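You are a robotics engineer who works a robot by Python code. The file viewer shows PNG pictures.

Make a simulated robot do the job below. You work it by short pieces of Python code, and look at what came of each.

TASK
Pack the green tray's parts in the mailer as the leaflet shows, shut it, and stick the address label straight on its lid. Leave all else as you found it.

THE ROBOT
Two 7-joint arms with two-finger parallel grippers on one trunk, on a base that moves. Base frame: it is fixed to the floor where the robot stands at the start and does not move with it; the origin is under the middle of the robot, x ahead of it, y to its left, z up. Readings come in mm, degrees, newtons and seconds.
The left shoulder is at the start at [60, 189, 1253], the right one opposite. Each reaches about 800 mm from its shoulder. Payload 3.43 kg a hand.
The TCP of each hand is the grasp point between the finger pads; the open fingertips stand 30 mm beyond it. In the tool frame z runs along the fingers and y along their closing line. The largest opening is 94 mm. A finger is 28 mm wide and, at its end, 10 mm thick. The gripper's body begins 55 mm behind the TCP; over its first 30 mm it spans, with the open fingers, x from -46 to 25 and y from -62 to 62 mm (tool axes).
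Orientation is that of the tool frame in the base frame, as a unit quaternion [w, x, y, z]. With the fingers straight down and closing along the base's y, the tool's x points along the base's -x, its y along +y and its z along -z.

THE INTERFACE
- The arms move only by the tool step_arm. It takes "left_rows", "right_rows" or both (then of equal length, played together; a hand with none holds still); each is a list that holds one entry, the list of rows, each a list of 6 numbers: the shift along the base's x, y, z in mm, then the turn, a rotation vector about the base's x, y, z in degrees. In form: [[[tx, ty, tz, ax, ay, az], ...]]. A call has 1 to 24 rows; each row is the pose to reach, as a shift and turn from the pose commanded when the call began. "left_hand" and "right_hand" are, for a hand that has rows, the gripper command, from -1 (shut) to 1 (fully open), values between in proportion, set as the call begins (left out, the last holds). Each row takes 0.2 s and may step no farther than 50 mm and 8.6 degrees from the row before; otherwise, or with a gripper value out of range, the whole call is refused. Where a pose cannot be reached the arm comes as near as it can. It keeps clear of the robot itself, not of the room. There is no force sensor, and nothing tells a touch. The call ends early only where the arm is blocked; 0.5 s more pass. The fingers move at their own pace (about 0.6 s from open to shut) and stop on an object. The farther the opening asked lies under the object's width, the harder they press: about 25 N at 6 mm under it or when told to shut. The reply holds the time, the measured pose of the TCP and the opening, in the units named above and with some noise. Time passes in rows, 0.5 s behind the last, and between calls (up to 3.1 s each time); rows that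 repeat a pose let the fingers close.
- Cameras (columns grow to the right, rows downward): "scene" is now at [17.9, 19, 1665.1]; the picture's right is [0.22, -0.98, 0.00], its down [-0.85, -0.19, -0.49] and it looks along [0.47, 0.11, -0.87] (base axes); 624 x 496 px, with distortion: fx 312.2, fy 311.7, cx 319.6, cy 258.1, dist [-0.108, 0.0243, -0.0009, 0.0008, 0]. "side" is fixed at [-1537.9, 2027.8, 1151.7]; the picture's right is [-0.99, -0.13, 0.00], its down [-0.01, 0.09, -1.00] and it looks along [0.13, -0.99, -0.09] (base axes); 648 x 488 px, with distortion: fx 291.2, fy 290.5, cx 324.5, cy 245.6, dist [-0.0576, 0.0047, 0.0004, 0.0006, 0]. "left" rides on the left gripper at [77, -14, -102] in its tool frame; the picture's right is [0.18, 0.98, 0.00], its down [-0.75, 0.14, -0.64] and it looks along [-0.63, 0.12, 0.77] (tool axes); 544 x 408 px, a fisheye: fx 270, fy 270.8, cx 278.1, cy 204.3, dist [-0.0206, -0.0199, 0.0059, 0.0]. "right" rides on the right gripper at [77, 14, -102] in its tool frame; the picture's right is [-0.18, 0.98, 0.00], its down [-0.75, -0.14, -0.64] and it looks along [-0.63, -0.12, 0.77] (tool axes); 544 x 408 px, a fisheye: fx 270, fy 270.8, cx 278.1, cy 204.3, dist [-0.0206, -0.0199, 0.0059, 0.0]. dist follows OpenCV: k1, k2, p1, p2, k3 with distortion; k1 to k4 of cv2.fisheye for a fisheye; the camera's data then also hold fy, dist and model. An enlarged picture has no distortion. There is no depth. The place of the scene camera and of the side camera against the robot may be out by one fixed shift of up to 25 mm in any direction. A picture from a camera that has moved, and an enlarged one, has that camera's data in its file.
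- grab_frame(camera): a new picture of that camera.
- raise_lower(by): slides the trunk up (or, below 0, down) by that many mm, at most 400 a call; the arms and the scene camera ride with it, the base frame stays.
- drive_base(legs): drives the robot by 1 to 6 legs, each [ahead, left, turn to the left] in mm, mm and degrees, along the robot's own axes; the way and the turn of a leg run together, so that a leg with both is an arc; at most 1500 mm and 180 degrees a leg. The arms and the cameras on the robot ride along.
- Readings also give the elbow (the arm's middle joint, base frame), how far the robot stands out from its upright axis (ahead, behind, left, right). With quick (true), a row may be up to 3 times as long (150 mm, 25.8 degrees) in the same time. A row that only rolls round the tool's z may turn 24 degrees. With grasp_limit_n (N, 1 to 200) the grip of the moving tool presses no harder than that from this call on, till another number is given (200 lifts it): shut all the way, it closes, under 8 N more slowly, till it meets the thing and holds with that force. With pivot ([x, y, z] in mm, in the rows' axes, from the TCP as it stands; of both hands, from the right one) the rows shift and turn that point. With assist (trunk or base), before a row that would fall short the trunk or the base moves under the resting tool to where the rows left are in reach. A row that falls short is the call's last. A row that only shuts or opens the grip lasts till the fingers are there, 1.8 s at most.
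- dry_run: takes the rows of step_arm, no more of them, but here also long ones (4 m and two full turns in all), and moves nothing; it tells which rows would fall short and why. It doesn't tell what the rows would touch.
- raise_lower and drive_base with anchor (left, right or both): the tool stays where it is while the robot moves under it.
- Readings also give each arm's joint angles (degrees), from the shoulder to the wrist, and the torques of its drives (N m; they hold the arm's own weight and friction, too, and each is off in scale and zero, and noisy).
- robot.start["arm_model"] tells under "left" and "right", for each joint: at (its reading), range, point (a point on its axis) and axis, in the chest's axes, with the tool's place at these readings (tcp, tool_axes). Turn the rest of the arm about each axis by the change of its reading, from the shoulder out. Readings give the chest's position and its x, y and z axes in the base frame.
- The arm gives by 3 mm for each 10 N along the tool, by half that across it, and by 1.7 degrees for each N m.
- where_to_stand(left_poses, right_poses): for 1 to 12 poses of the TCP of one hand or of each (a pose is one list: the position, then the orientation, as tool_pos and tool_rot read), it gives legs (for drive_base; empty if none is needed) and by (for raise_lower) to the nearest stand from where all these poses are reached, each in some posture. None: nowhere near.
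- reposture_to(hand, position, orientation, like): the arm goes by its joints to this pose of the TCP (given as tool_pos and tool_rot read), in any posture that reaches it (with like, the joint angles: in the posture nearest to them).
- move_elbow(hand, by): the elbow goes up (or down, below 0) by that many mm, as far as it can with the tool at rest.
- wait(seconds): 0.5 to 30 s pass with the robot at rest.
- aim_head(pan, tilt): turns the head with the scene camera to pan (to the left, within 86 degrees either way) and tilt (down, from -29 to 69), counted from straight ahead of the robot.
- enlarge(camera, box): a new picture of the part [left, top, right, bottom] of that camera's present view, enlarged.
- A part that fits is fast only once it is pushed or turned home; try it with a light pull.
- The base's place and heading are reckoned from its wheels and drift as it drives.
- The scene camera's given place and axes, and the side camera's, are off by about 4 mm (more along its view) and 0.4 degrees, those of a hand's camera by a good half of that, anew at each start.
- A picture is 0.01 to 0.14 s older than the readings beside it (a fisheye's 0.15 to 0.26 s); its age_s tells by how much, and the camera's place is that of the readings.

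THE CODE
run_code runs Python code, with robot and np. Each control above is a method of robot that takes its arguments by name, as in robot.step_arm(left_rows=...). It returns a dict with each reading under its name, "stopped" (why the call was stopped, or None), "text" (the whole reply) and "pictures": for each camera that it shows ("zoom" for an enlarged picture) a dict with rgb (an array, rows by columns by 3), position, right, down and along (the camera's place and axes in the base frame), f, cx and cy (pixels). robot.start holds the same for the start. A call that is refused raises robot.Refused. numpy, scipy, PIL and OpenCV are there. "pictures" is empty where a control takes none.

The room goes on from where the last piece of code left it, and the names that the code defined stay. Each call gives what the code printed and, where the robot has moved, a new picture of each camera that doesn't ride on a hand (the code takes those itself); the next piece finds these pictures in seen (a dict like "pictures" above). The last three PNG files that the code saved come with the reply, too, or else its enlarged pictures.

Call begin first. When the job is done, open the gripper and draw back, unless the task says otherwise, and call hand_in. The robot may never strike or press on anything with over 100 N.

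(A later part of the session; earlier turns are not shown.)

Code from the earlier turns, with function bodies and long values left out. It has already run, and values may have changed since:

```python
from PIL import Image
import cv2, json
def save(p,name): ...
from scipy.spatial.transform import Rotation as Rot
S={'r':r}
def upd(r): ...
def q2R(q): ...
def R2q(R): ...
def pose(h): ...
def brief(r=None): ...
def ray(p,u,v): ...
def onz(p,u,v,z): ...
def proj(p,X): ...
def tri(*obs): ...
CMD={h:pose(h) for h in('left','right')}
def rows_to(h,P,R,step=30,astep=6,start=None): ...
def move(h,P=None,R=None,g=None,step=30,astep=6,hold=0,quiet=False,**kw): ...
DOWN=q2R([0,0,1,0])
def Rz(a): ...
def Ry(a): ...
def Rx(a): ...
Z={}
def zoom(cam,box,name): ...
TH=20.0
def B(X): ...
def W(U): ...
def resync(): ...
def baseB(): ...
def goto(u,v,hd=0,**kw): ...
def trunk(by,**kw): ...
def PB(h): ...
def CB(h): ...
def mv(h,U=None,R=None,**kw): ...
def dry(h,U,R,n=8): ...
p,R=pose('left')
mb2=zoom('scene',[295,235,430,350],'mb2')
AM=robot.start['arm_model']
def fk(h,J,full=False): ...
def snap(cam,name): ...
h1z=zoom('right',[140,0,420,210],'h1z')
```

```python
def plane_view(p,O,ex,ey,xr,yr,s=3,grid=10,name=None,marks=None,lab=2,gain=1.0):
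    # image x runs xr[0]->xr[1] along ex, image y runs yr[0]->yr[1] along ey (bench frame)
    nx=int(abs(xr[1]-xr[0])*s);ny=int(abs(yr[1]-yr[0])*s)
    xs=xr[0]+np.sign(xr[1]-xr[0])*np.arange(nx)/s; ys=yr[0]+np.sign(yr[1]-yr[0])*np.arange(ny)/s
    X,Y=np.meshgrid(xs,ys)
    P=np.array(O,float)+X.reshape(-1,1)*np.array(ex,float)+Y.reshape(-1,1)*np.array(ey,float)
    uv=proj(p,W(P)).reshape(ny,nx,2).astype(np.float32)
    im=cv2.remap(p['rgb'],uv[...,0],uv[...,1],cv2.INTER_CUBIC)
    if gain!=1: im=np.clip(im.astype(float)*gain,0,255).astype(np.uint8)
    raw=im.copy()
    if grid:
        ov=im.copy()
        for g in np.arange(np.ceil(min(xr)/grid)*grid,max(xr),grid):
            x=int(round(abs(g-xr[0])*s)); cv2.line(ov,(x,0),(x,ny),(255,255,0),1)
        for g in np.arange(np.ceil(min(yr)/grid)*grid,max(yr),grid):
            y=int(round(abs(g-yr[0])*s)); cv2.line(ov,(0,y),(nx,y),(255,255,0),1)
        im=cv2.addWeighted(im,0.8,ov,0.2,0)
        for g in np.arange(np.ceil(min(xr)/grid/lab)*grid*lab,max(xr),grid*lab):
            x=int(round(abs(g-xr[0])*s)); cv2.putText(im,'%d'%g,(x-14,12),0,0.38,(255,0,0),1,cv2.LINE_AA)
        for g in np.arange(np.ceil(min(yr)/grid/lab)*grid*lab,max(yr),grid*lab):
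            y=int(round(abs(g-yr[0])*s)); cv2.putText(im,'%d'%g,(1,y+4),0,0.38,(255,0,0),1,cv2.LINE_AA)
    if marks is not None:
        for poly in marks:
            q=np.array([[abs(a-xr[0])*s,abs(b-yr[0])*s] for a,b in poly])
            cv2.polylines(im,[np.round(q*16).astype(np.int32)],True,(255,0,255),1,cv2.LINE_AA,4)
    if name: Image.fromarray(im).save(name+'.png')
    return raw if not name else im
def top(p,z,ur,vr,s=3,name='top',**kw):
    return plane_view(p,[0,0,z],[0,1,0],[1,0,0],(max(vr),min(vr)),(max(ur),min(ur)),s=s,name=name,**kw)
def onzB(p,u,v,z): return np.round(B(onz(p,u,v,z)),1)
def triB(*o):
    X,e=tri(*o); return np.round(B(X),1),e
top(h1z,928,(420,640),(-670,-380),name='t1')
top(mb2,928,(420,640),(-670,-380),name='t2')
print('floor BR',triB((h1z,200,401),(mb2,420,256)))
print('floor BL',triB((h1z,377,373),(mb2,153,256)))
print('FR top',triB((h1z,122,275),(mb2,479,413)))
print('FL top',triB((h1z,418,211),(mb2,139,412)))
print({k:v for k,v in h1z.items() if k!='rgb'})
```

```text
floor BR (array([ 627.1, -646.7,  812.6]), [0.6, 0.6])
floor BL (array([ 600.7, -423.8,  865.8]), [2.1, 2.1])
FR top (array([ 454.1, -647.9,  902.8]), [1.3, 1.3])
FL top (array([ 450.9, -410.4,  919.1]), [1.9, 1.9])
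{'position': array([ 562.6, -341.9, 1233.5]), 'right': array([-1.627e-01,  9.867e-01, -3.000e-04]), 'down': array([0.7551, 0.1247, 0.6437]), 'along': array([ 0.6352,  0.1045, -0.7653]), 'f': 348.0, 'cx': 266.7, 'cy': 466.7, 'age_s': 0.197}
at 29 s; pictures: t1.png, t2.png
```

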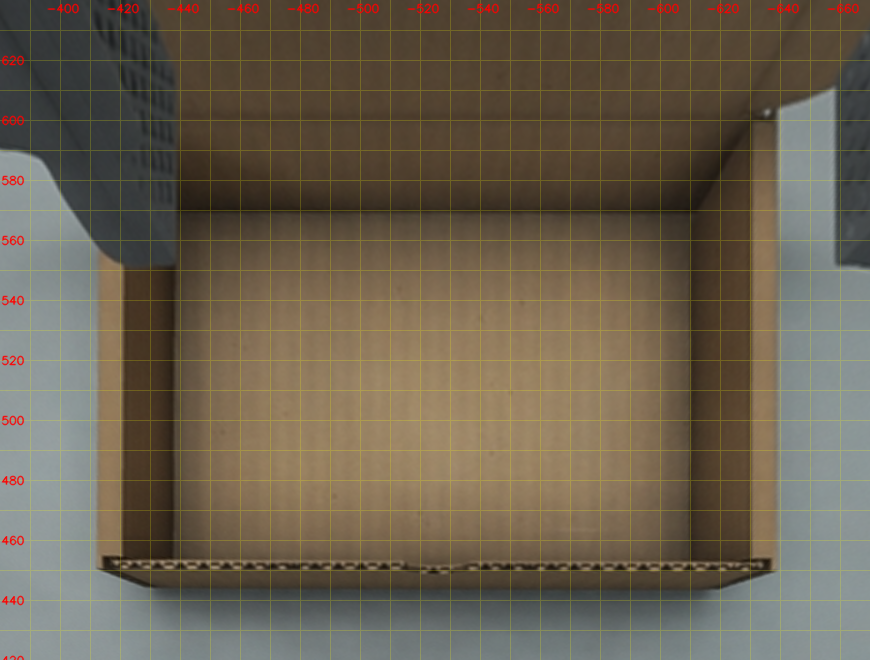

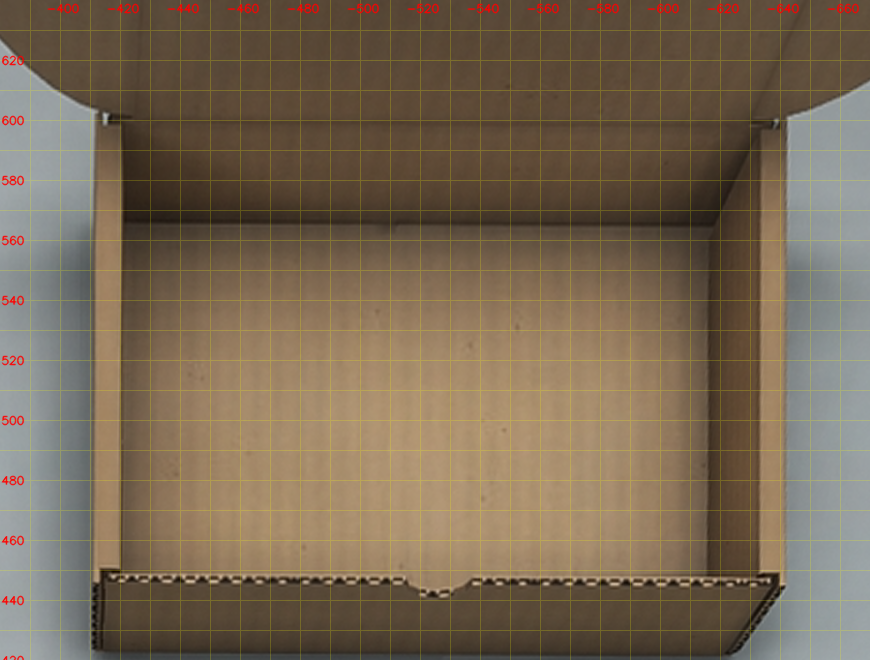

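```python
mv('right',[480,-420,1100],DOWN); robot.wait(seconds=0.5)
h2=zoom('right',[60,20,340,230],'h2')
mv('right',[480,-640,1100],DOWN); robot.wait(seconds=0.5)
h3=zoom('right',[200,0,480,210],'h3')
```

```text
right at [ 479.8 -419.5 1101.3] err [-0.2  0.5  1.3] [-0.2 -0.1 -0.1] w 93.6 J [-27, 34, 27, 97, 0, 22, 27]
right at [ 480.3 -640.5 1101. ] err [ 0.3 -0.5  1. ] [-0.  -0.1 -0.1] w 93.6 J [8, 29, 30, 104, 0, 17, -8]
at 34 s; pictures: scene, side, h2.png, h3.png
```

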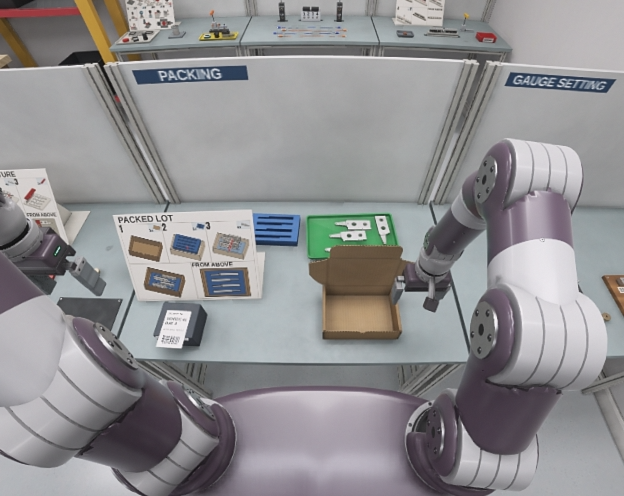

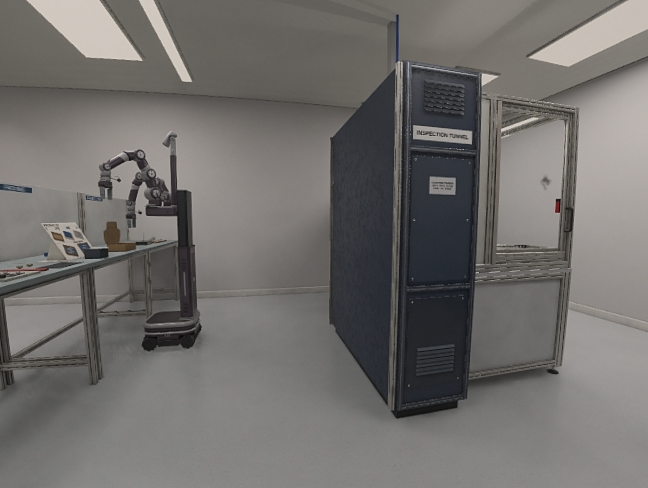

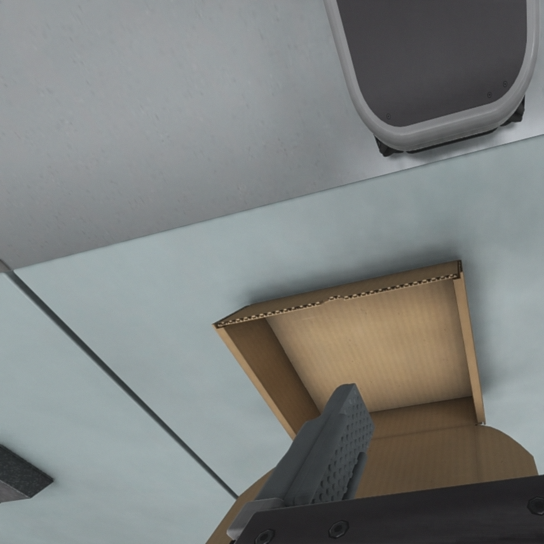

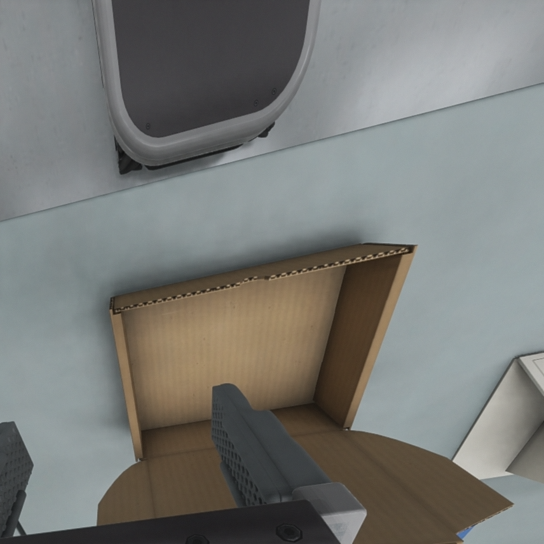

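```python
print('FL top',triB((h1z,418,211),(h2,463,277),(h3,417,245)))
print('FR top',triB((h1z,122,275),(h2,213,325),(h3,110,313)))
print('floor BL',triB((h2,472,396),(h3,313,402)))
print('FL bottom',triB((h2,461,260),(h3,363,243),(h1z,394,206)))
print('FR bottom',triB((h2,251,304),(h3,110,297),(h1z,142,260)))
print('BL top',triB((h2,485,423),(h3,351,428)))
def look(cam,U,half,name):
    p=robot.grab_frame(camera=cam)['pictures'][cam]
    c=proj(p,W(U))[0]; H,Wd=p['rgb'].shape[:2]
    hx,hy=(half,half) if np.isscalar(half) else half
    x0=np.clip(c[0]-hx,0,Wd-2*hx);y0=np.clip(c[1]-hy,0,H-2*hy)
    return zoom(cam,[x0,y0,x0+2*hx,y0+2*hy],name)
a=top(h2,926,(430,620),(-660,-390),s=3,name='t1');b=top(h3,926,(430,620),(-660,-390),s=3,name='t2')
```

```text
FL top (array([ 452.6, -410.5,  924.3]), [0.9, 2.5, 1.6])
FR top (array([ 451.5, -638.9,  924.2]), [1.0, 0.4, 0.9])
floor BL (array([ 599.6, -423.6,  868.5]), [0.8, 0.8])
FL bottom (array([ 451.9, -410.8,  862.4]), [0.2, 0.7, 0.5])
FR bottom (array([ 450.9, -640.2,  857.5]), [0.4, 0.5, 0.4])
BL top (array([ 604.6, -411.3,  924.4]), [0.2, 0.2])
at 34 s; pictures: t1.png, t2.png
```

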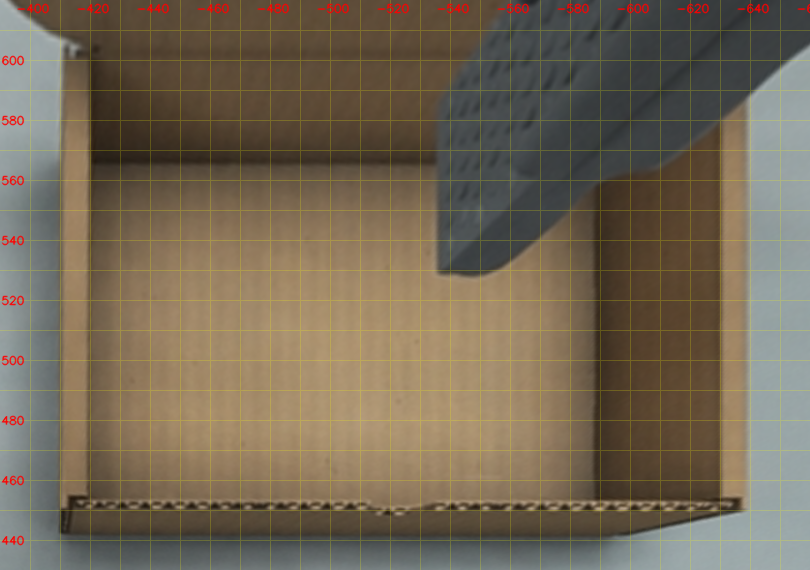

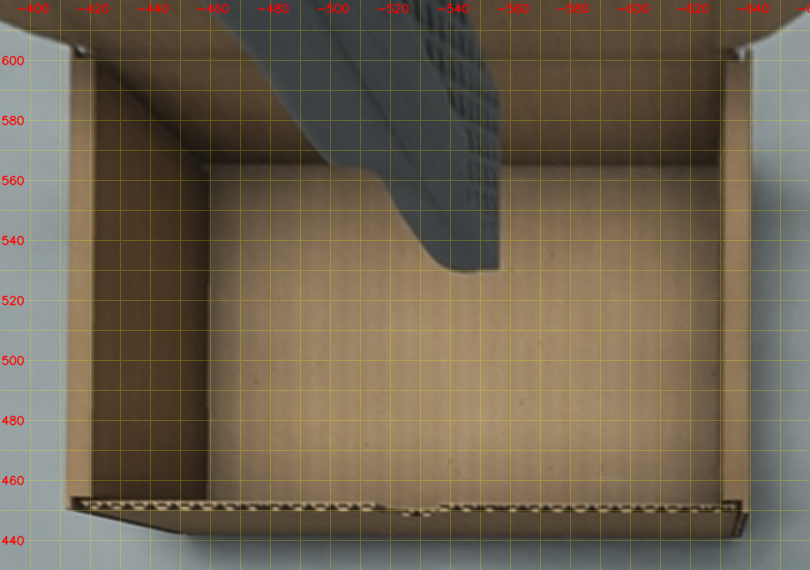

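```python
CR=Rz(90)*DOWN; CL=Rz(-90)*DOWN
mv('right',[480,-600,1270],DOWN)
mv('right',[480,-560,1270],CR)
goto(200,-230); goto(345,-230)
r=upd(robot.aim_head(pan=0,tilt=60)); brief()
```

```text
right at [ 481.9 -600.7 1271. ] err [ 1.9 -0.7  1. ] [-0.3 -0.2 -0.1] w 93.6 J [2, 9, 18, 109, 0, 44, -1]
right at [ 479.9 -559.9 1270.6] err [-0.1  0.1  0.6] [-0.1  0.2 -0.2] w 93.6 J [-5, 9, 18, 109, 0, 44, -85]
base [ 1.963e+02 -2.347e+02 -1.000e-01] stopped None out [463.0, 265.0, 520.0, 267.0]
base [ 346.4 -227.3   -0.4] stopped None out [464.0, 254.0, 518.0, 266.0]
left [ 528.5  432.5 1326. ] z [-0.002 -0.002 -1.   ] y [-0.341  0.94  -0.002] w 94.0 J [48.4, 11.5, 7.0, 106.5, 0.0, 55.1, -48.4]
right [ 831.2 -110.7 1270.7] z [-0.002 -0.003 -1.   ] y [-0.941 -0.339  0.003] w 93.6 J [-5.2, 8.5, 18.4, 108.8, 0.0, 44.2, -84.8]
stopped None t 44.7 base [403.0, -95.1, 19.6] chest [402.5, -96.7, 1361.5]
at 45 s; pictures: scene, side
```

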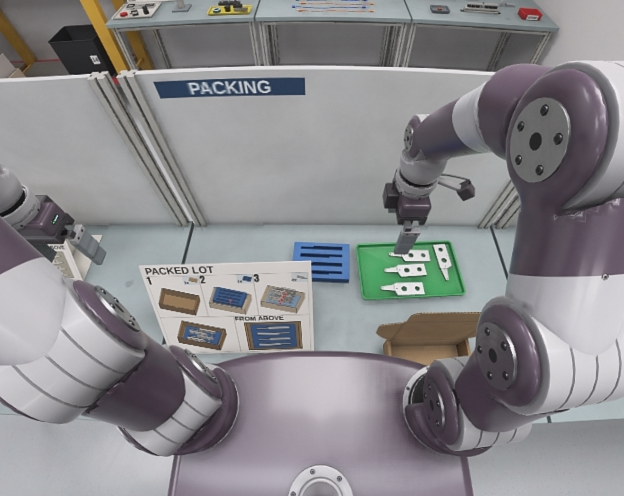

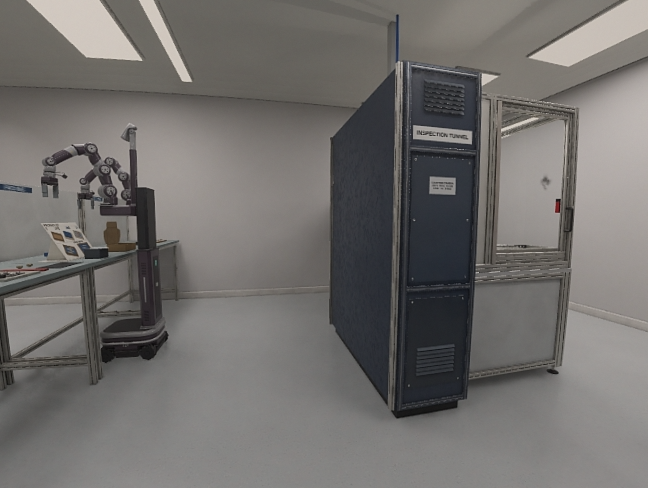

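```python
tr3=zoom('scene',[355,230,470,310],'tr3')
in3=zoom('scene',[285,230,360,290],'in3')
top(tr3,872,(750,980),(-740,-350),s=2.5,name='t1')
mv('right',[860,-360,1200],CR)
mv('right',[870,-300,1050],CR)
robot.wait(seconds=0.5)
i1=look('right',[872,-226,888],90,'i1')
top(i1,888,(790,960),(-330,-120),s=4,name='t2')
```

```text
right at [ 858.7 -359.9 1202.7] err [-1.3  0.1  2.7] [-0.   0.3 -0.2] w 93.6 J [-8, 35, 16, 83, 0, 47, -82]
right at [ 867.5 -300.4 1051.2] err [-2.5 -0.4  1.2] [-0.1  0.1 -0.2] w 93.6 J [-14, 56, 19, 70, 0, 35, -75]
at 49 s; pictures: scene, side, t1.png, i1.png, t2.png
```

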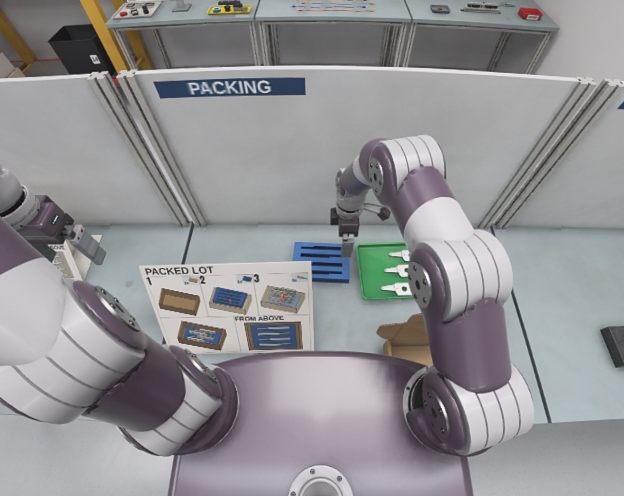

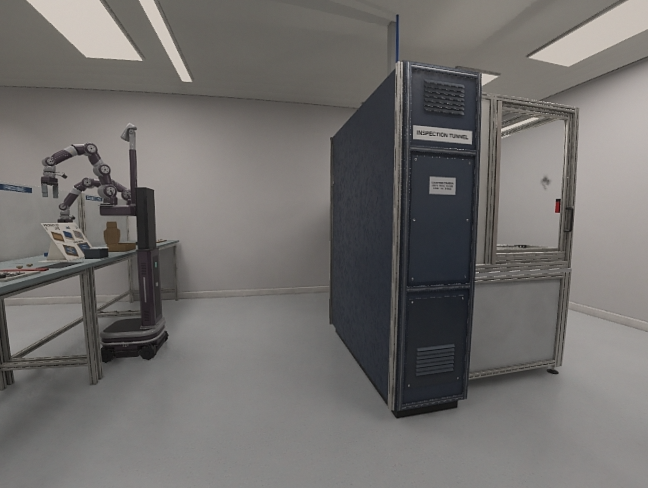

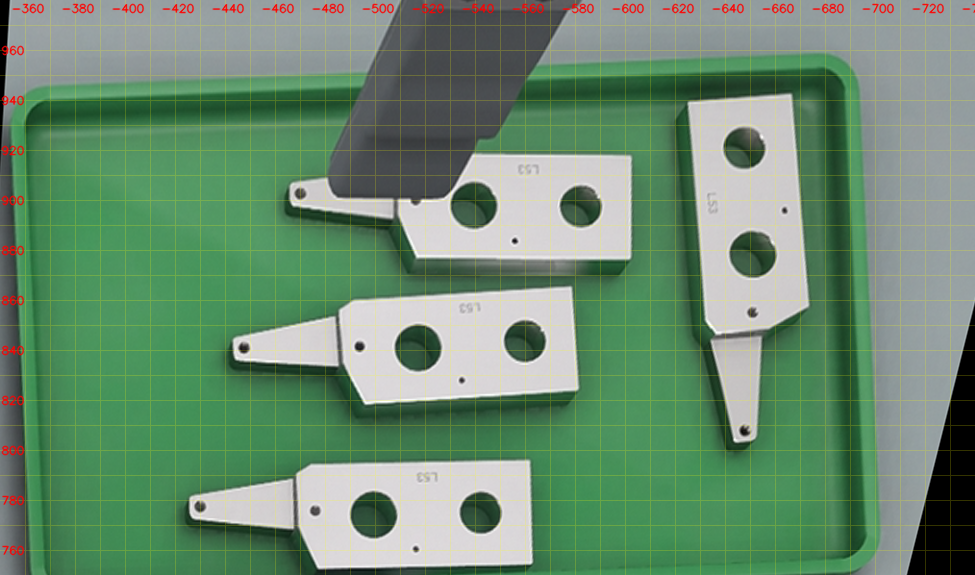

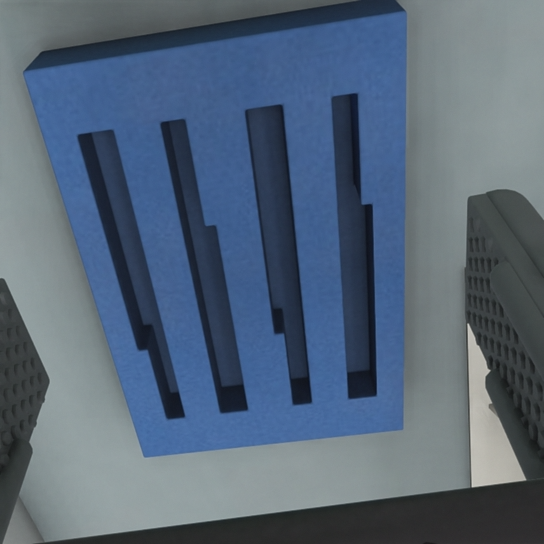

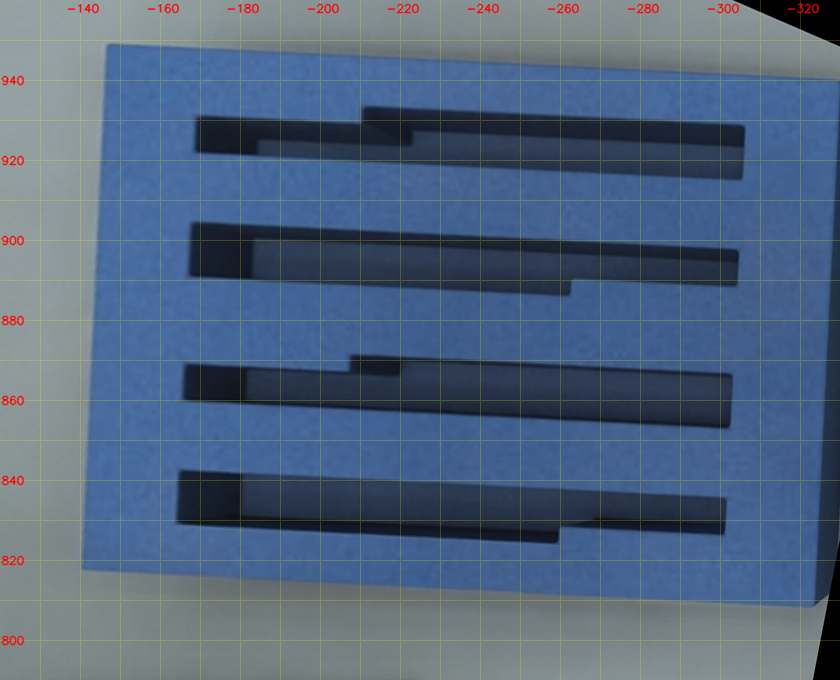

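```python
CAL=[]
def cal_shot(h,U,name,half=100):
    upd(robot.wait(seconds=0.6))
    p=look(h,U,half,name); p['tool']=pose(h); p['hand']=h; return p
IC=[879,-235,888]
CAL.append(cal_shot('right',IC,'k0'))
mv('right',[875,-280,990],CR); CAL.append(cal_shot('right',IC,'k1',125))
mv('right',[850,-290,1030],Rz(130)*DOWN); CAL.append(cal_shot('right',IC,'k2',110))
mv('right',[880,-280,1040],Rz(45)*DOWN); CAL.append(cal_shot('right',IC,'k3',110))
mv('right',[885,-250,1040],DOWN); CAL.append(cal_shot('right',IC,'k4',110))
mv('right',[875,-220,1040],Rz(-45)*DOWN); CAL.append(cal_shot('right',IC,'k5',110))
mv('right',[865,-200,1030],CL); CAL.append(cal_shot('right',IC,'k6',110))
def montage(ims,name,cols=3,sc=1.0):
    ims=[cv2.resize(i,None,fx=sc,fy=sc,interpolation=cv2.INTER_AREA) for i in ims]
    H=max(i.shape[0] for i in ims);Wd=max(i.shape[1] for i in ims)
    rows=(len(ims)+cols-1)//cols; M=np.zeros((rows*H,cols*Wd,3),np.uint8)
    for k,i in enumerate(ims): M[k//cols*H:k//cols*H+i.shape[0],k%cols*Wd:k%cols*Wd+i.shape[1]]=i
    Image.fromarray(M).save(name+'.png')
import os,glob
def only(*names):
    for f in glob.glob('*.png'):
        if f[:-4] not in names and not f.startswith(('scene','side')): os.remove(f)
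print(glob.glob('*'))
montage([p['rgb'] for p in CAL],'m',4,0.6)
```

```text
right at [ 871.2 -279.6  992. ] err [-3.8  0.4  2. ] [-0.1  0.2 -0.2] w 93.6 J [-17, 67, 18, 61, 0, 34, -73]
right at [ 847.6 -289.  1029.7] err [-2.4  1.  -0.3] [ 0.1 -0.1  0.1] w 93.6 J [-16, 56, 22, 72, 0, 30, -114]
right at [ 877.1 -280.5 1040.4] err [-2.9 -0.5  0.4] [-0.1 -0.  -0.3] w 93.6 J [-16, 60, 18, 65, 0, 37, -28]
right at [ 881.6 -250.5 1041.6] err [-3.4 -0.5  1.6] [-0.  -0.2 -0.1] w 93.6 J [-20, 63, 16, 61, 0, 40, 20]
right at [ 872.7 -220.7 1040.6] err [-2.3 -0.7  0.6] [-0.4  0.1  0. ] w 93.6 J [-23, 63, 16, 60, 0, 41, 68]
right at [ 862.1 -200.5 1030.1] err [-2.9 -0.5  0.1] [-0.1  0.3 -0.2] w 93.6 J [-26, 65, 16, 59, 0, 40, 116]
['k1.png', 'k6.png', 'i1.png', 'now.json', 'h3.png', 'k3.png', 'k4.png', 'sd.png', 'mb1.png', 'lb1.png', 'k0.png', 'a.png', 'lb2.png', 'h1.png', 'c.png', 'mb0.png', 'in3.png', 'h2.png', 'h1z.png', 'tr2.png', 't2.png', 'mb2.png', 'printed.txt', 'tr0.png', 'in1.png', 'tr3.png', 'pics', 'k5.png', 't1.png', 'k2.png', 'b.png']
at 65 s; pictures: scene, side, k5.png, k6.png, m.png
```

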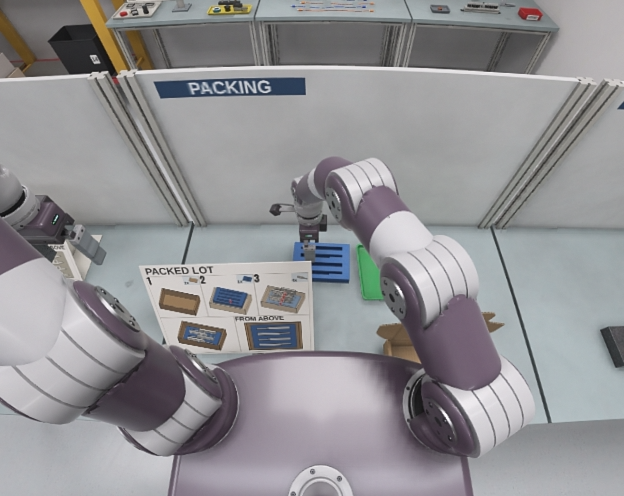

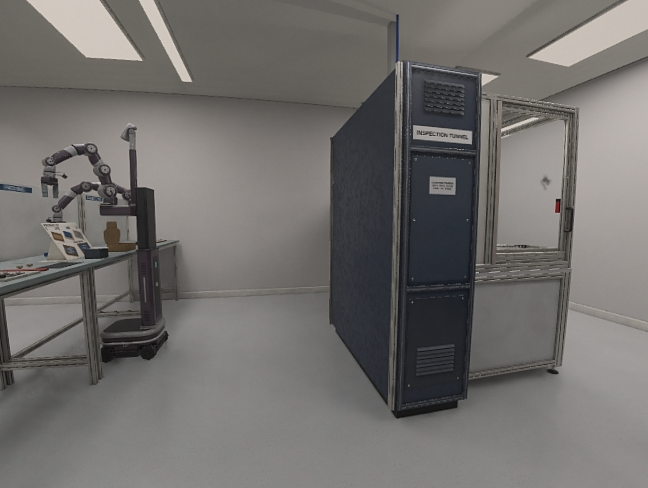

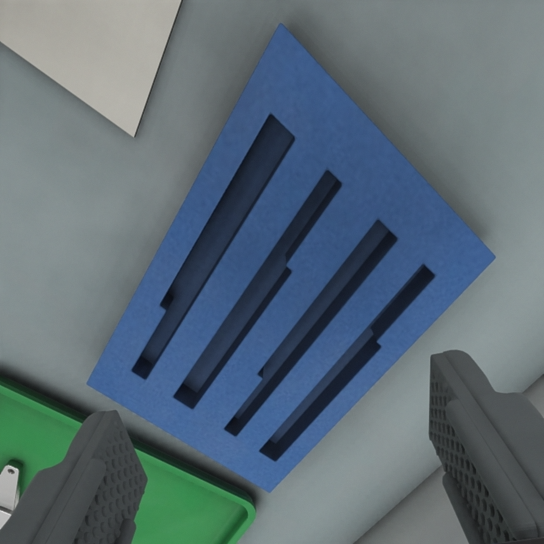

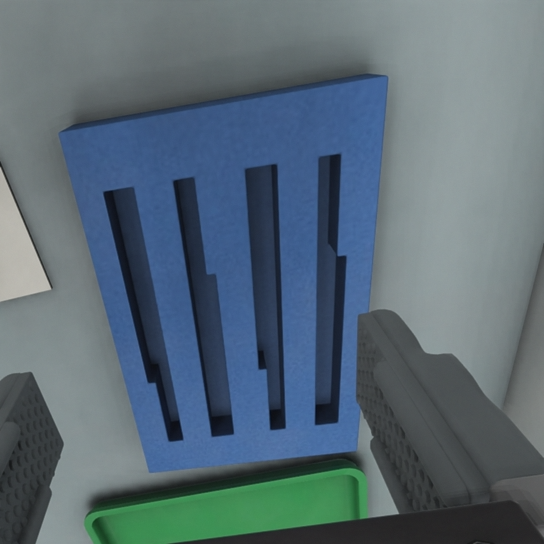

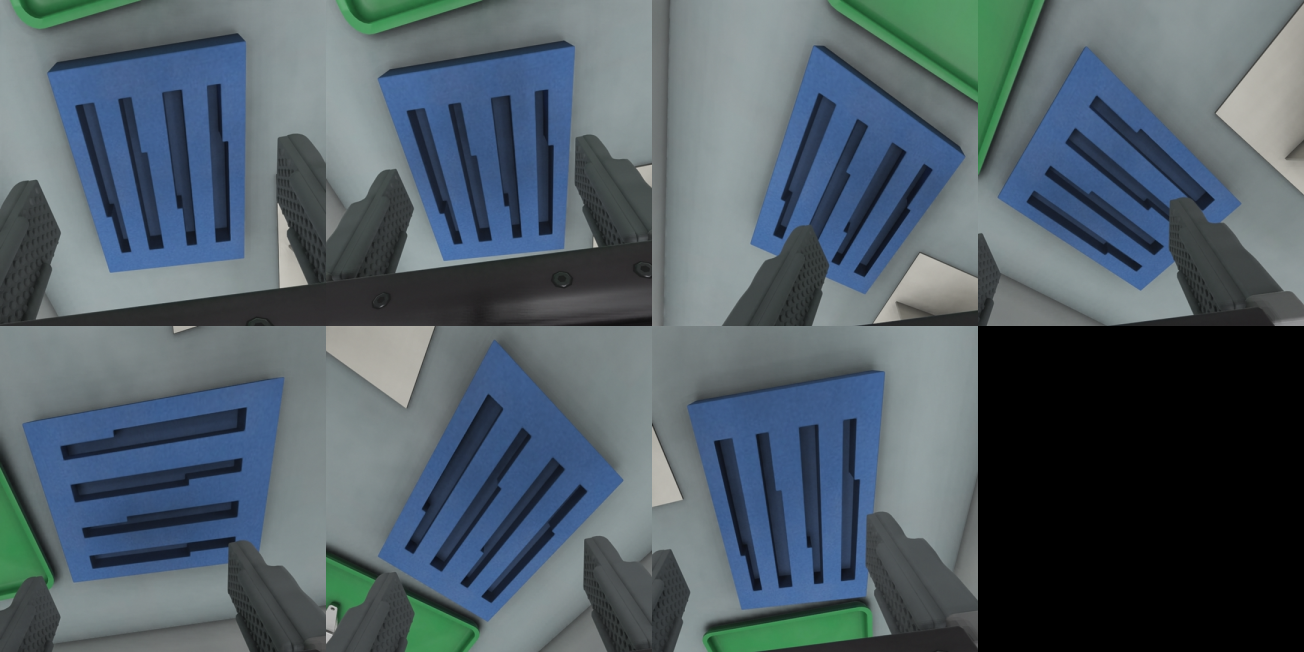

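```python
from scipy.optimize import least_squares
from scipy.ndimage import map_coordinates, gaussian_filter
def zoom(cam,box,name=None):
    r=robot.enlarge(camera=cam,box=[float(b) for b in box]); p=r['pictures']['zoom']
    if name: save(p,name+'.png')
    p['cam']=cam
    if cam in('left','right'): p['tool']=pose(cam)
    return p
def corrected(p,c):
    # c: camera-frame shift (3, mm) and rotation (3, deg)
    M=np.stack([p['right'],p['down'],p['along']],1)
    U_,_,Vt=np.linalg.svd(M);M=U_@Vt
    q=dict(p); q['position']=np.array(p['position'])+M@np.array(c[:3]); M2=M@Rot.from_rotvec(c[3:6],degrees=True).as_matrix()
    q['right'],q['down'],q['along']=M2.T; return q
def pproj(p,X):
    if p.get('dist') is not None: return proj(p,X)
    X=X-p['position']; z=X@p['along']
    return np.stack([p['f']*(X@p['right'])/z+p['cx'],p['f']*(X@p['down'])/z+p['cy']],1)
def ins_polys(d):
    A,Bh,pit,wb,wt,Lh,Lb=d
    out=[[(A,Bh),(A,-Bh),(-A,-Bh),(-A,Bh)]]
    for i in range(4):
        s=1 if i%2==0 else -1; a=(1.5-i)*pit
        q=[(wb/2,-Lh),(wb/2,-Lh+Lb),(-wb/2+wt,-Lh+Lb),(-wb/2+wt,Lh),(-wb/2,Lh),(-wb/2,-Lh)]
        out.append([(a+s*x,s*y) for x,y in q])
    return out
D0=[66,92,31,13.5,9,68.5,95]
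def ins_samples(d,sp=4):
    P=[];N=[];K=[]
    for k,(poly,p0) in enumerate(zip(ins_polys(d),ins_polys(D0))):
        poly=np.array(poly);p0=np.array(p0)
        ar=np.sum(p0[:,0]*np.roll(p0[:,1],-1)-p0[:,1]*np.roll(p0[:,0],-1))
        for j in range(len(poly)):
            a,b=poly[j],poly[(j+1)%len(poly)]; L=np.linalg.norm(p0[(j+1)%len(poly)]-p0[j])
            n=max(1,int((L-3)/sp)+1); t=(b-a)/np.linalg.norm(b-a); nn=np.array([-t[1],t[0]])*np.sign(ar)*(1 if k==0 else -1)
            for f in (np.linspace(2/L,1-2/L,n) if n>1 else [0.5]):
                P.append(np.r_[a+(b-a)*f,0]);N.append(np.r_[nn,0]);K.append(k)
    return np.array(P),np.array(N),np.array(K)
def T_ins(x): # u,v,z,yaw,rx,ry
    R=Rz(x[3])*Rot.from_rotvec([x[4],x[5],0],degrees=True) if len(x)>4 else Rz(x[3])
    return lambda P: W(R.apply(P)+np.array(x[:3]))
def find_edges(p,Pw,Nw,chan,rng_mm,valid=None):
    a=pproj(p,Pw);b=pproj(p,Pw+Nw)
    T=np.cross(Nw,p.get('nrm',[0,0,1.])); c=pproj(p,Pw+T); t=c-a;t/=np.linalg.norm(t,axis=1)[:,None]
    n=np.stack([-t[:,1],t[:,0]],1); sc=np.sum(n*(b-a),1); n*=np.sign(sc)[:,None]; sc=np.abs(sc)
    E=np.zeros_like(a);ok=np.zeros(len(a),bool);H,Wd=chan.shape
    for i in range(len(a)):
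        rr=max(2.5,rng_mm*sc[i]); s=np.arange(-rr-3,rr+3.01,0.25)
        xy=a[i]+s[:,None]*n[i]
        if xy.min()<1 or xy[:,0].max()>Wd-2 or xy[:,1].max()>H-2: continue
        v=np.mean([map_coordinates(chan,[xy[:,1]+k*t[i,1],xy[:,0]+k*t[i,0]],order=1) for k in(-1.5,0,1.5)],0)
        g=np.gradient(gaussian_filter(v,3)); m=np.argmax(g[12:-12])+12
        if m in(12,len(s)-13): continue
        lo,hi=v[m-12],v[m+12]
        if valid is not None and not valid(i,lo,hi): continue
        w=np.clip(g[m-8:m+9],0,None)**2; E[i]=a[i]+n[i]*np.sum(w*s[m-8:m+9])/np.sum(w); ok[i]=True
    return E,n,sc,ok
def ins_edges(p,x,d,rng):
    P,N,K=ins_samples(d); T=T_ins(x); Pw=T(P); Nw=T(P+N)-Pw
    im=p['rgb'].astype(float); chan=im[...,2]-im[...,0]; ref=np.percentile(chan[chan>40],60)
    return find_edges(p,Pw,Nw,chan,rng,lambda i,lo,hi: hi>0.7*ref and hi-lo>0.25*ref and (K[i]==0 or lo>0.1*ref))
def fit_cal(views,x,d,c,free_d=True,free_c=True,rngs=(4,2,1.2,1.2)):
    x=np.array(x,float);d=np.array(d,float);c=np.array(c,float)
    for rng in rngs:
        Es=[ins_edges(corrected(p,c),x,d,rng) for p in views]
        nx=len(x)
        def un(z): return z[:nx],(z[nx:nx+7] if free_d else d),(z[nx+7:] if free_c else c)
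        def res(z):
            x_,d_,c_=un(z); Pw=T_ins(x_)(ins_samples(d_)[0]); o=[]
            for p,(E,n,sc,ok) in zip(views,Es):
                o.append((np.sum((pproj(corrected(p,c_),Pw)-E)*n,1)/sc)[ok])
            return np.concatenate(o+[z[nx+7:]/np.array([3,3,3,.3,.3,.3])*1.0,(z[nx:nx+7]-d)*1e-3])
        s=least_squares(res,np.r_[x,d,c],loss='soft_l1',f_scale=0.3); x,d,c=un(s.x)
    print('rms',np.round(np.sqrt(np.mean(s.fun**2)),3),'med',np.round(np.median(np.abs(s.fun)),3),'n',len(s.fun),'x',np.round(x,2),'d',np.round(d,2),'c',np.round(c,2))
    return x,d,c
xi,DI,CRc=fit_cal(CAL,[879,-235,888,-2.9],D0,np.zeros(6))
for p in CAL: fit_cal([p],xi,DI,CRc,False,False,(1.5,1.2))
```

```text
rms 0.62 med 0.2 n 3003 x [ 8.7655e+02 -2.3208e+02  9.6313e+02 -7.1000e-01] d [65.84 91.97 30.97 13.7   9.3  68.69 95.85] c [ -6.86  49.78 -56.01  -0.11   2.07  -1.16]
rms 0.15 med 0.082 n 467 x [ 8.7667e+02 -2.3204e+02  9.6331e+02 -7.4000e-01] d [65.84 91.97 30.97 13.7   9.3  68.69 95.85] c [ -6.86  49.78 -56.01  -0.11   2.07  -1.16]
rms 0.172 med 0.106 n 467 x [ 8.7648e+02 -2.3190e+02  9.6275e+02 -7.1000e-01] d [65.84 91.97 30.97 13.7   9.3  68.69 95.85] c [ -6.86  49.78 -56.01  -0.11   2.07  -1.16]
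rms 0.182 med 0.099 n 439 x [ 8.7654e+02 -2.2948e+02  9.6127e+02 -7.9000e-01] d [65.84 91.97 30.97 13.7   9.3  68.69 95.85] c [ -6.86  49.78 -56.01  -0.11   2.07  -1.16]
rms 0.142 med 0.08 n 434 x [ 8.7643e+02 -2.3351e+02  9.6269e+02 -6.9000e-01] d [65.84 91.97 30.97 13.7   9.3  68.69 95.85] c [ -6.86  49.78 -56.01  -0.11   2.07  -1.16]
rms 0.132 med 0.061 n 455 x [ 8.7630e+02 -2.3242e+02  9.6372e+02 -6.3000e-01] d [65.84 91.97 30.97 13.7   9.3  68.69 95.85] c [ -6.86  49.78 -56.01  -0.11   2.07  -1.16]
rms 0.167 med 0.109 n 467 x [ 8.7721e+02 -2.3181e+02  9.6235e+02 -7.7000e-01] d [65.84 91.97 30.97 13.7   9.3  68.69 95.85] c [ -6.86  49.78 -56.01  -0.11   2.07  -1.16]
rms 0.133 med 0.053 n 445 x [ 8.7617e+02 -2.3155e+02  9.6475e+02 -6.9000e-01] d [65.84 91.97 30.97 13.7   9.3  68.69 95.85] c [ -6.86  49.78 -56.01  -0.11   2.07  -1.16]
at 65 s; pictures: none, as the robot has not moved
```

```python
L=[robot.grab_frame(camera='right')['pictures']['right'] for i in range(5)]
for p in L: print(p['position'],p['along'],p['right'])
for i in range(4):
    r=upd(robot.wait(seconds=0.5)); p=robot.grab_frame(camera='right')['pictures']['right']; print(r['right_tool_pos'],r['right_tool_rot'],p['position'],p['along'])
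mv('right',[865,-200,1010],Rx(15)*CL); CAL.append(cal_shot('right',IC,None,115))
mv('right',[865,-220,1020],Rx(-25)*CL); CAL.append(cal_shot('right',IC,None,115))
mv('right',[865,-260,1040],DOWN)
mv('right',[865,-290,1020],Rx(25)*DOWN); CAL.append(cal_shot('right',IC,None,115))
mv('right',[865,-290,1030],CR)
mv('right',[865,-260,1000],Rx(25)*CR); CAL.append(cal_shot('right',IC,None,115))
mv('right',[865,-340,1000],Rx(-12)*CR); CAL.append(cal_shot('right',IC,None,115))
mv('right',[850,-300,1020],Ry(-12)*CR); CAL.append(cal_shot('right',IC,None,115))
montage([p['rgb'] for p in CAL[7:]],'m',3,0.6)
```

```text
[ 866.1  184.  1133.7] [ 0.0993 -0.637  -0.7644] [ 0.987   0.1607 -0.0056]
[ 866.1  184.  1133.7] [ 0.0993 -0.637  -0.7644] [ 0.987   0.1607 -0.0056]
[ 866.1  184.  1133.7] [ 0.0993 -0.637  -0.7644] [ 0.987   0.1607 -0.0056]
[ 866.1  184.  1133.7] [ 0.0993 -0.637  -0.7644] [ 0.987   0.1607 -0.0056]
[ 866.1  184.  1133.7] [ 0.0993 -0.637  -0.7644] [ 0.987   0.1607 -0.0056]
[878.6, 106.7, 1030.0] [0.0, 0.575, 0.818, -0.002] [ 866.2  184.  1133.6] [ 0.0994 -0.637  -0.7644]
[878.6, 106.7, 1030.0] [0.0, 0.575, 0.818, -0.002] [ 866.2  184.  1133.6] [ 0.0994 -0.637  -0.7644]
[878.7, 106.7, 1030.0] [0.0, 0.575, 0.818, -0.002] [ 866.2  184.  1133.7] [ 0.0994 -0.637  -0.7644]
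[878.7, 106.7, 1030.0] [0.0, 0.575, 0.818, -0.002] [ 866.2  184.  1133.7] [ 0.0994 -0.637  -0.7645]
right at [ 862.7 -200.1 1010.3] err [-2.3 -0.1  0.3] [0.  0.4 0. ] w 93.6 J [-20, 64, 22, 60, 27, 33, 88]
right at [ 862.  -217.1 1020.4] err [-3.   2.9  0.4] [ 5.5  0.1 -0.3] w 93.6 J [-31, 79, 2, 56, -20, 56, 134]
FELL SHORT: ['right hand out of reach, approached as far as the arm can: row 7 (row 7: joint 6 at its end (1 is at the shoulder); short by 3.0 mm and 6.0 degrees)', "right joints allow a turn about the tool's z of: [30.0, -300.0]"]
Traceback (most recent call last):
  File "code20", line 7, in <module>
    mv('right',[865,-220,1020],Rx(-25)*CL); CAL.append(cal_shot('right',IC,None,115))
    ~~^^^^^^^^^^^^^^^^^^^^^^^^^^^^^^^^^^^^
  File "code10", line 29, in mv
    CMD[h]=pose(h); raise RuntimeError('short')
                    ^^^^^^^^^^^^^^^^^^^^^^^^^^^
RuntimeError: short
at 71 s; pictures: scene, side, 111_zoom.png
```

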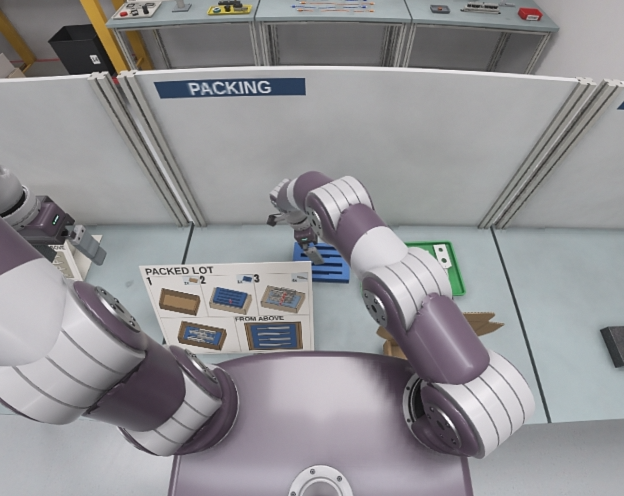

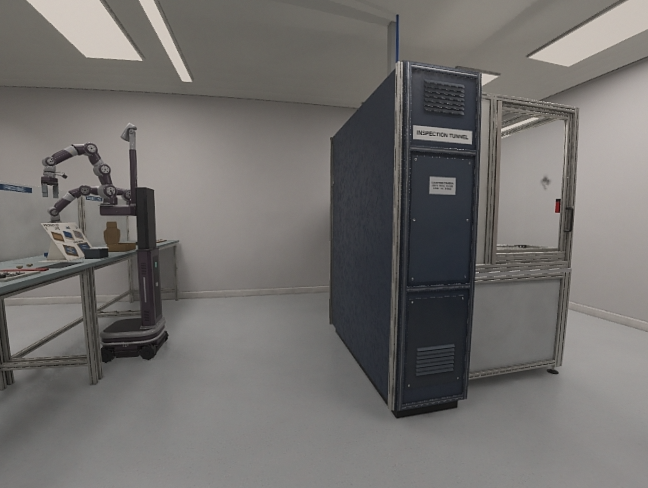

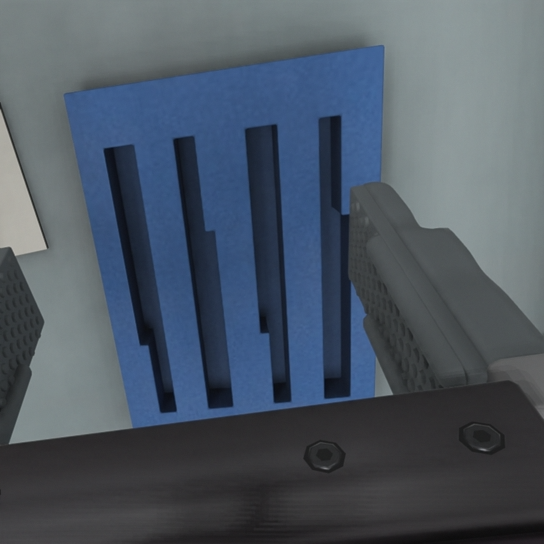

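```python
CAL.append(cal_shot('right',IC,None,115))
mv('right',[865,-260,1040],DOWN)
mv('right',[865,-290,1020],Rx(20)*DOWN); CAL.append(cal_shot('right',IC,None,115))
mv('right',[865,-290,1030],CR)
mv('right',[865,-270,1000],Rx(25)*CR); CAL.append(cal_shot('right',IC,None,115))
mv('right',[865,-260,1000],Rx(-12)*CR); CAL.append(cal_shot('right',IC,None,115))
mv('right',[850,-300,1020],Ry(-12)*CR); CAL.append(cal_shot('right',IC,None,115))
montage([p['rgb'] for p in CAL[7:]],'m',3,0.6)
def pnp_ins(p,x,d):
    # camera correction that fits this one view, with the insert fixed at x
    c=np.zeros(6)
    for rng in (4,2,1.2,1.2):
        E,n,sc,ok=ins_edges(corrected(p,c),x,d,rng); Pw=T_ins(x)(ins_samples(d)[0])
        s=least_squares(lambda z:(np.sum((pproj(corrected(p,z),Pw)-E)*n,1)/sc)[ok],c,loss='soft_l1',f_scale=0.2); c=s.x
    return c,np.median(np.abs(s.fun)),ok.sum()
X0=[879,-235,888,-2.9]
PN=[pnp_ins(p,X0,DI) for p in CAL]
for c in PN: print(np.round(c[0],2),round(c[1],3),c[2])
```

```text
right at [ 866.5 -260.1 1038.3] err [ 1.5 -0.1 -1.7] [-0.1  0.   0. ] w 93.6 J [-19, 64, 7, 74, 0, 34, 19]
right at [ 864.1 -291.2 1020.2] err [-0.9 -1.2  0.2] [ 0.1 -0.2  0.2] w 93.6 J [-7, 63, 14, 75, 40, 32, -29]
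right at [ 865.2 -290.2 1029.6] err [ 0.2 -0.2 -0.4] [-0.   0.3  0.2] w 93.6 J [-16, 62, 14, 72, 0, 33, -75]
right at [ 864.4 -270.1  999.5] err [-0.6 -0.1 -0.5] [-0.3  0.1  0.2] w 93.6 J [-8, 64, 22, 65, 47, 34, -123]
right at [ 864.7 -259.9  999.1] err [-0.3  0.1 -0.9] [ 0.3  0.1 -0.2] w 93.6 J [-24, 72, 10, 62, -16, 42, -54]
right at [ 849.5 -299.1 1018.5] err [-0.5  0.9 -1.5] [-0.1 -0.1 -0.1] w 93.6 J [-17, 53, 23, 83, -22, 10, -52]
numpy/_core/fromnumeric.py:3860: RuntimeWarning: Mean of empty slice.
  return _methods._mean(a, axis=axis, dtype=dtype,
numpy/_core/_methods.py:144: RuntimeWarning: invalid value encountered in scalar divide
  ret = ret.dtype.type(ret / rcount)
[-1.15 -1.8  -0.   -0.34  0.17  0.11] 0.043 454
[-2.8  -1.35 -0.43 -0.36  0.17  0.15] 0.045 454
[ 0.74 -1.98 -2.1  -0.34  0.21  0.07] 0.032 426
[-2.99  0.71  0.67 -0.37  0.24  0.25] 0.029 421
[-1.60710e+03 -9.36196e+03 -7.76303e+03 -6.30000e-01 -3.40000e-01
  8.00000e-02] nan 0
[1235.58 -800.54 -195.14  -55.72   26.52   40.73] nan 0
[ 43.63 187.28 154.77  -0.32  -1.13  -1.07] nan 0
[ 25.38 168.1   79.32  -0.23   0.51   0.21] 0.0 1
[ -140.34 -1010.17  -891.39   -13.65     4.95     9.8 ] nan 0
[-19.16 -97.32 -79.02  -0.36   0.13   0.19] nan 0
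[-2.49 -0.25 -1.51 -0.24  0.14  0.09] 0.051 453
[-1.48 -1.5   0.03 -0.38  0.17  0.15] 0.041 415
[-2.1  -2.09  0.2  -0.27  0.19  0.16] 0.04 454
at 86 s; pictures: scene, side, m.png
```

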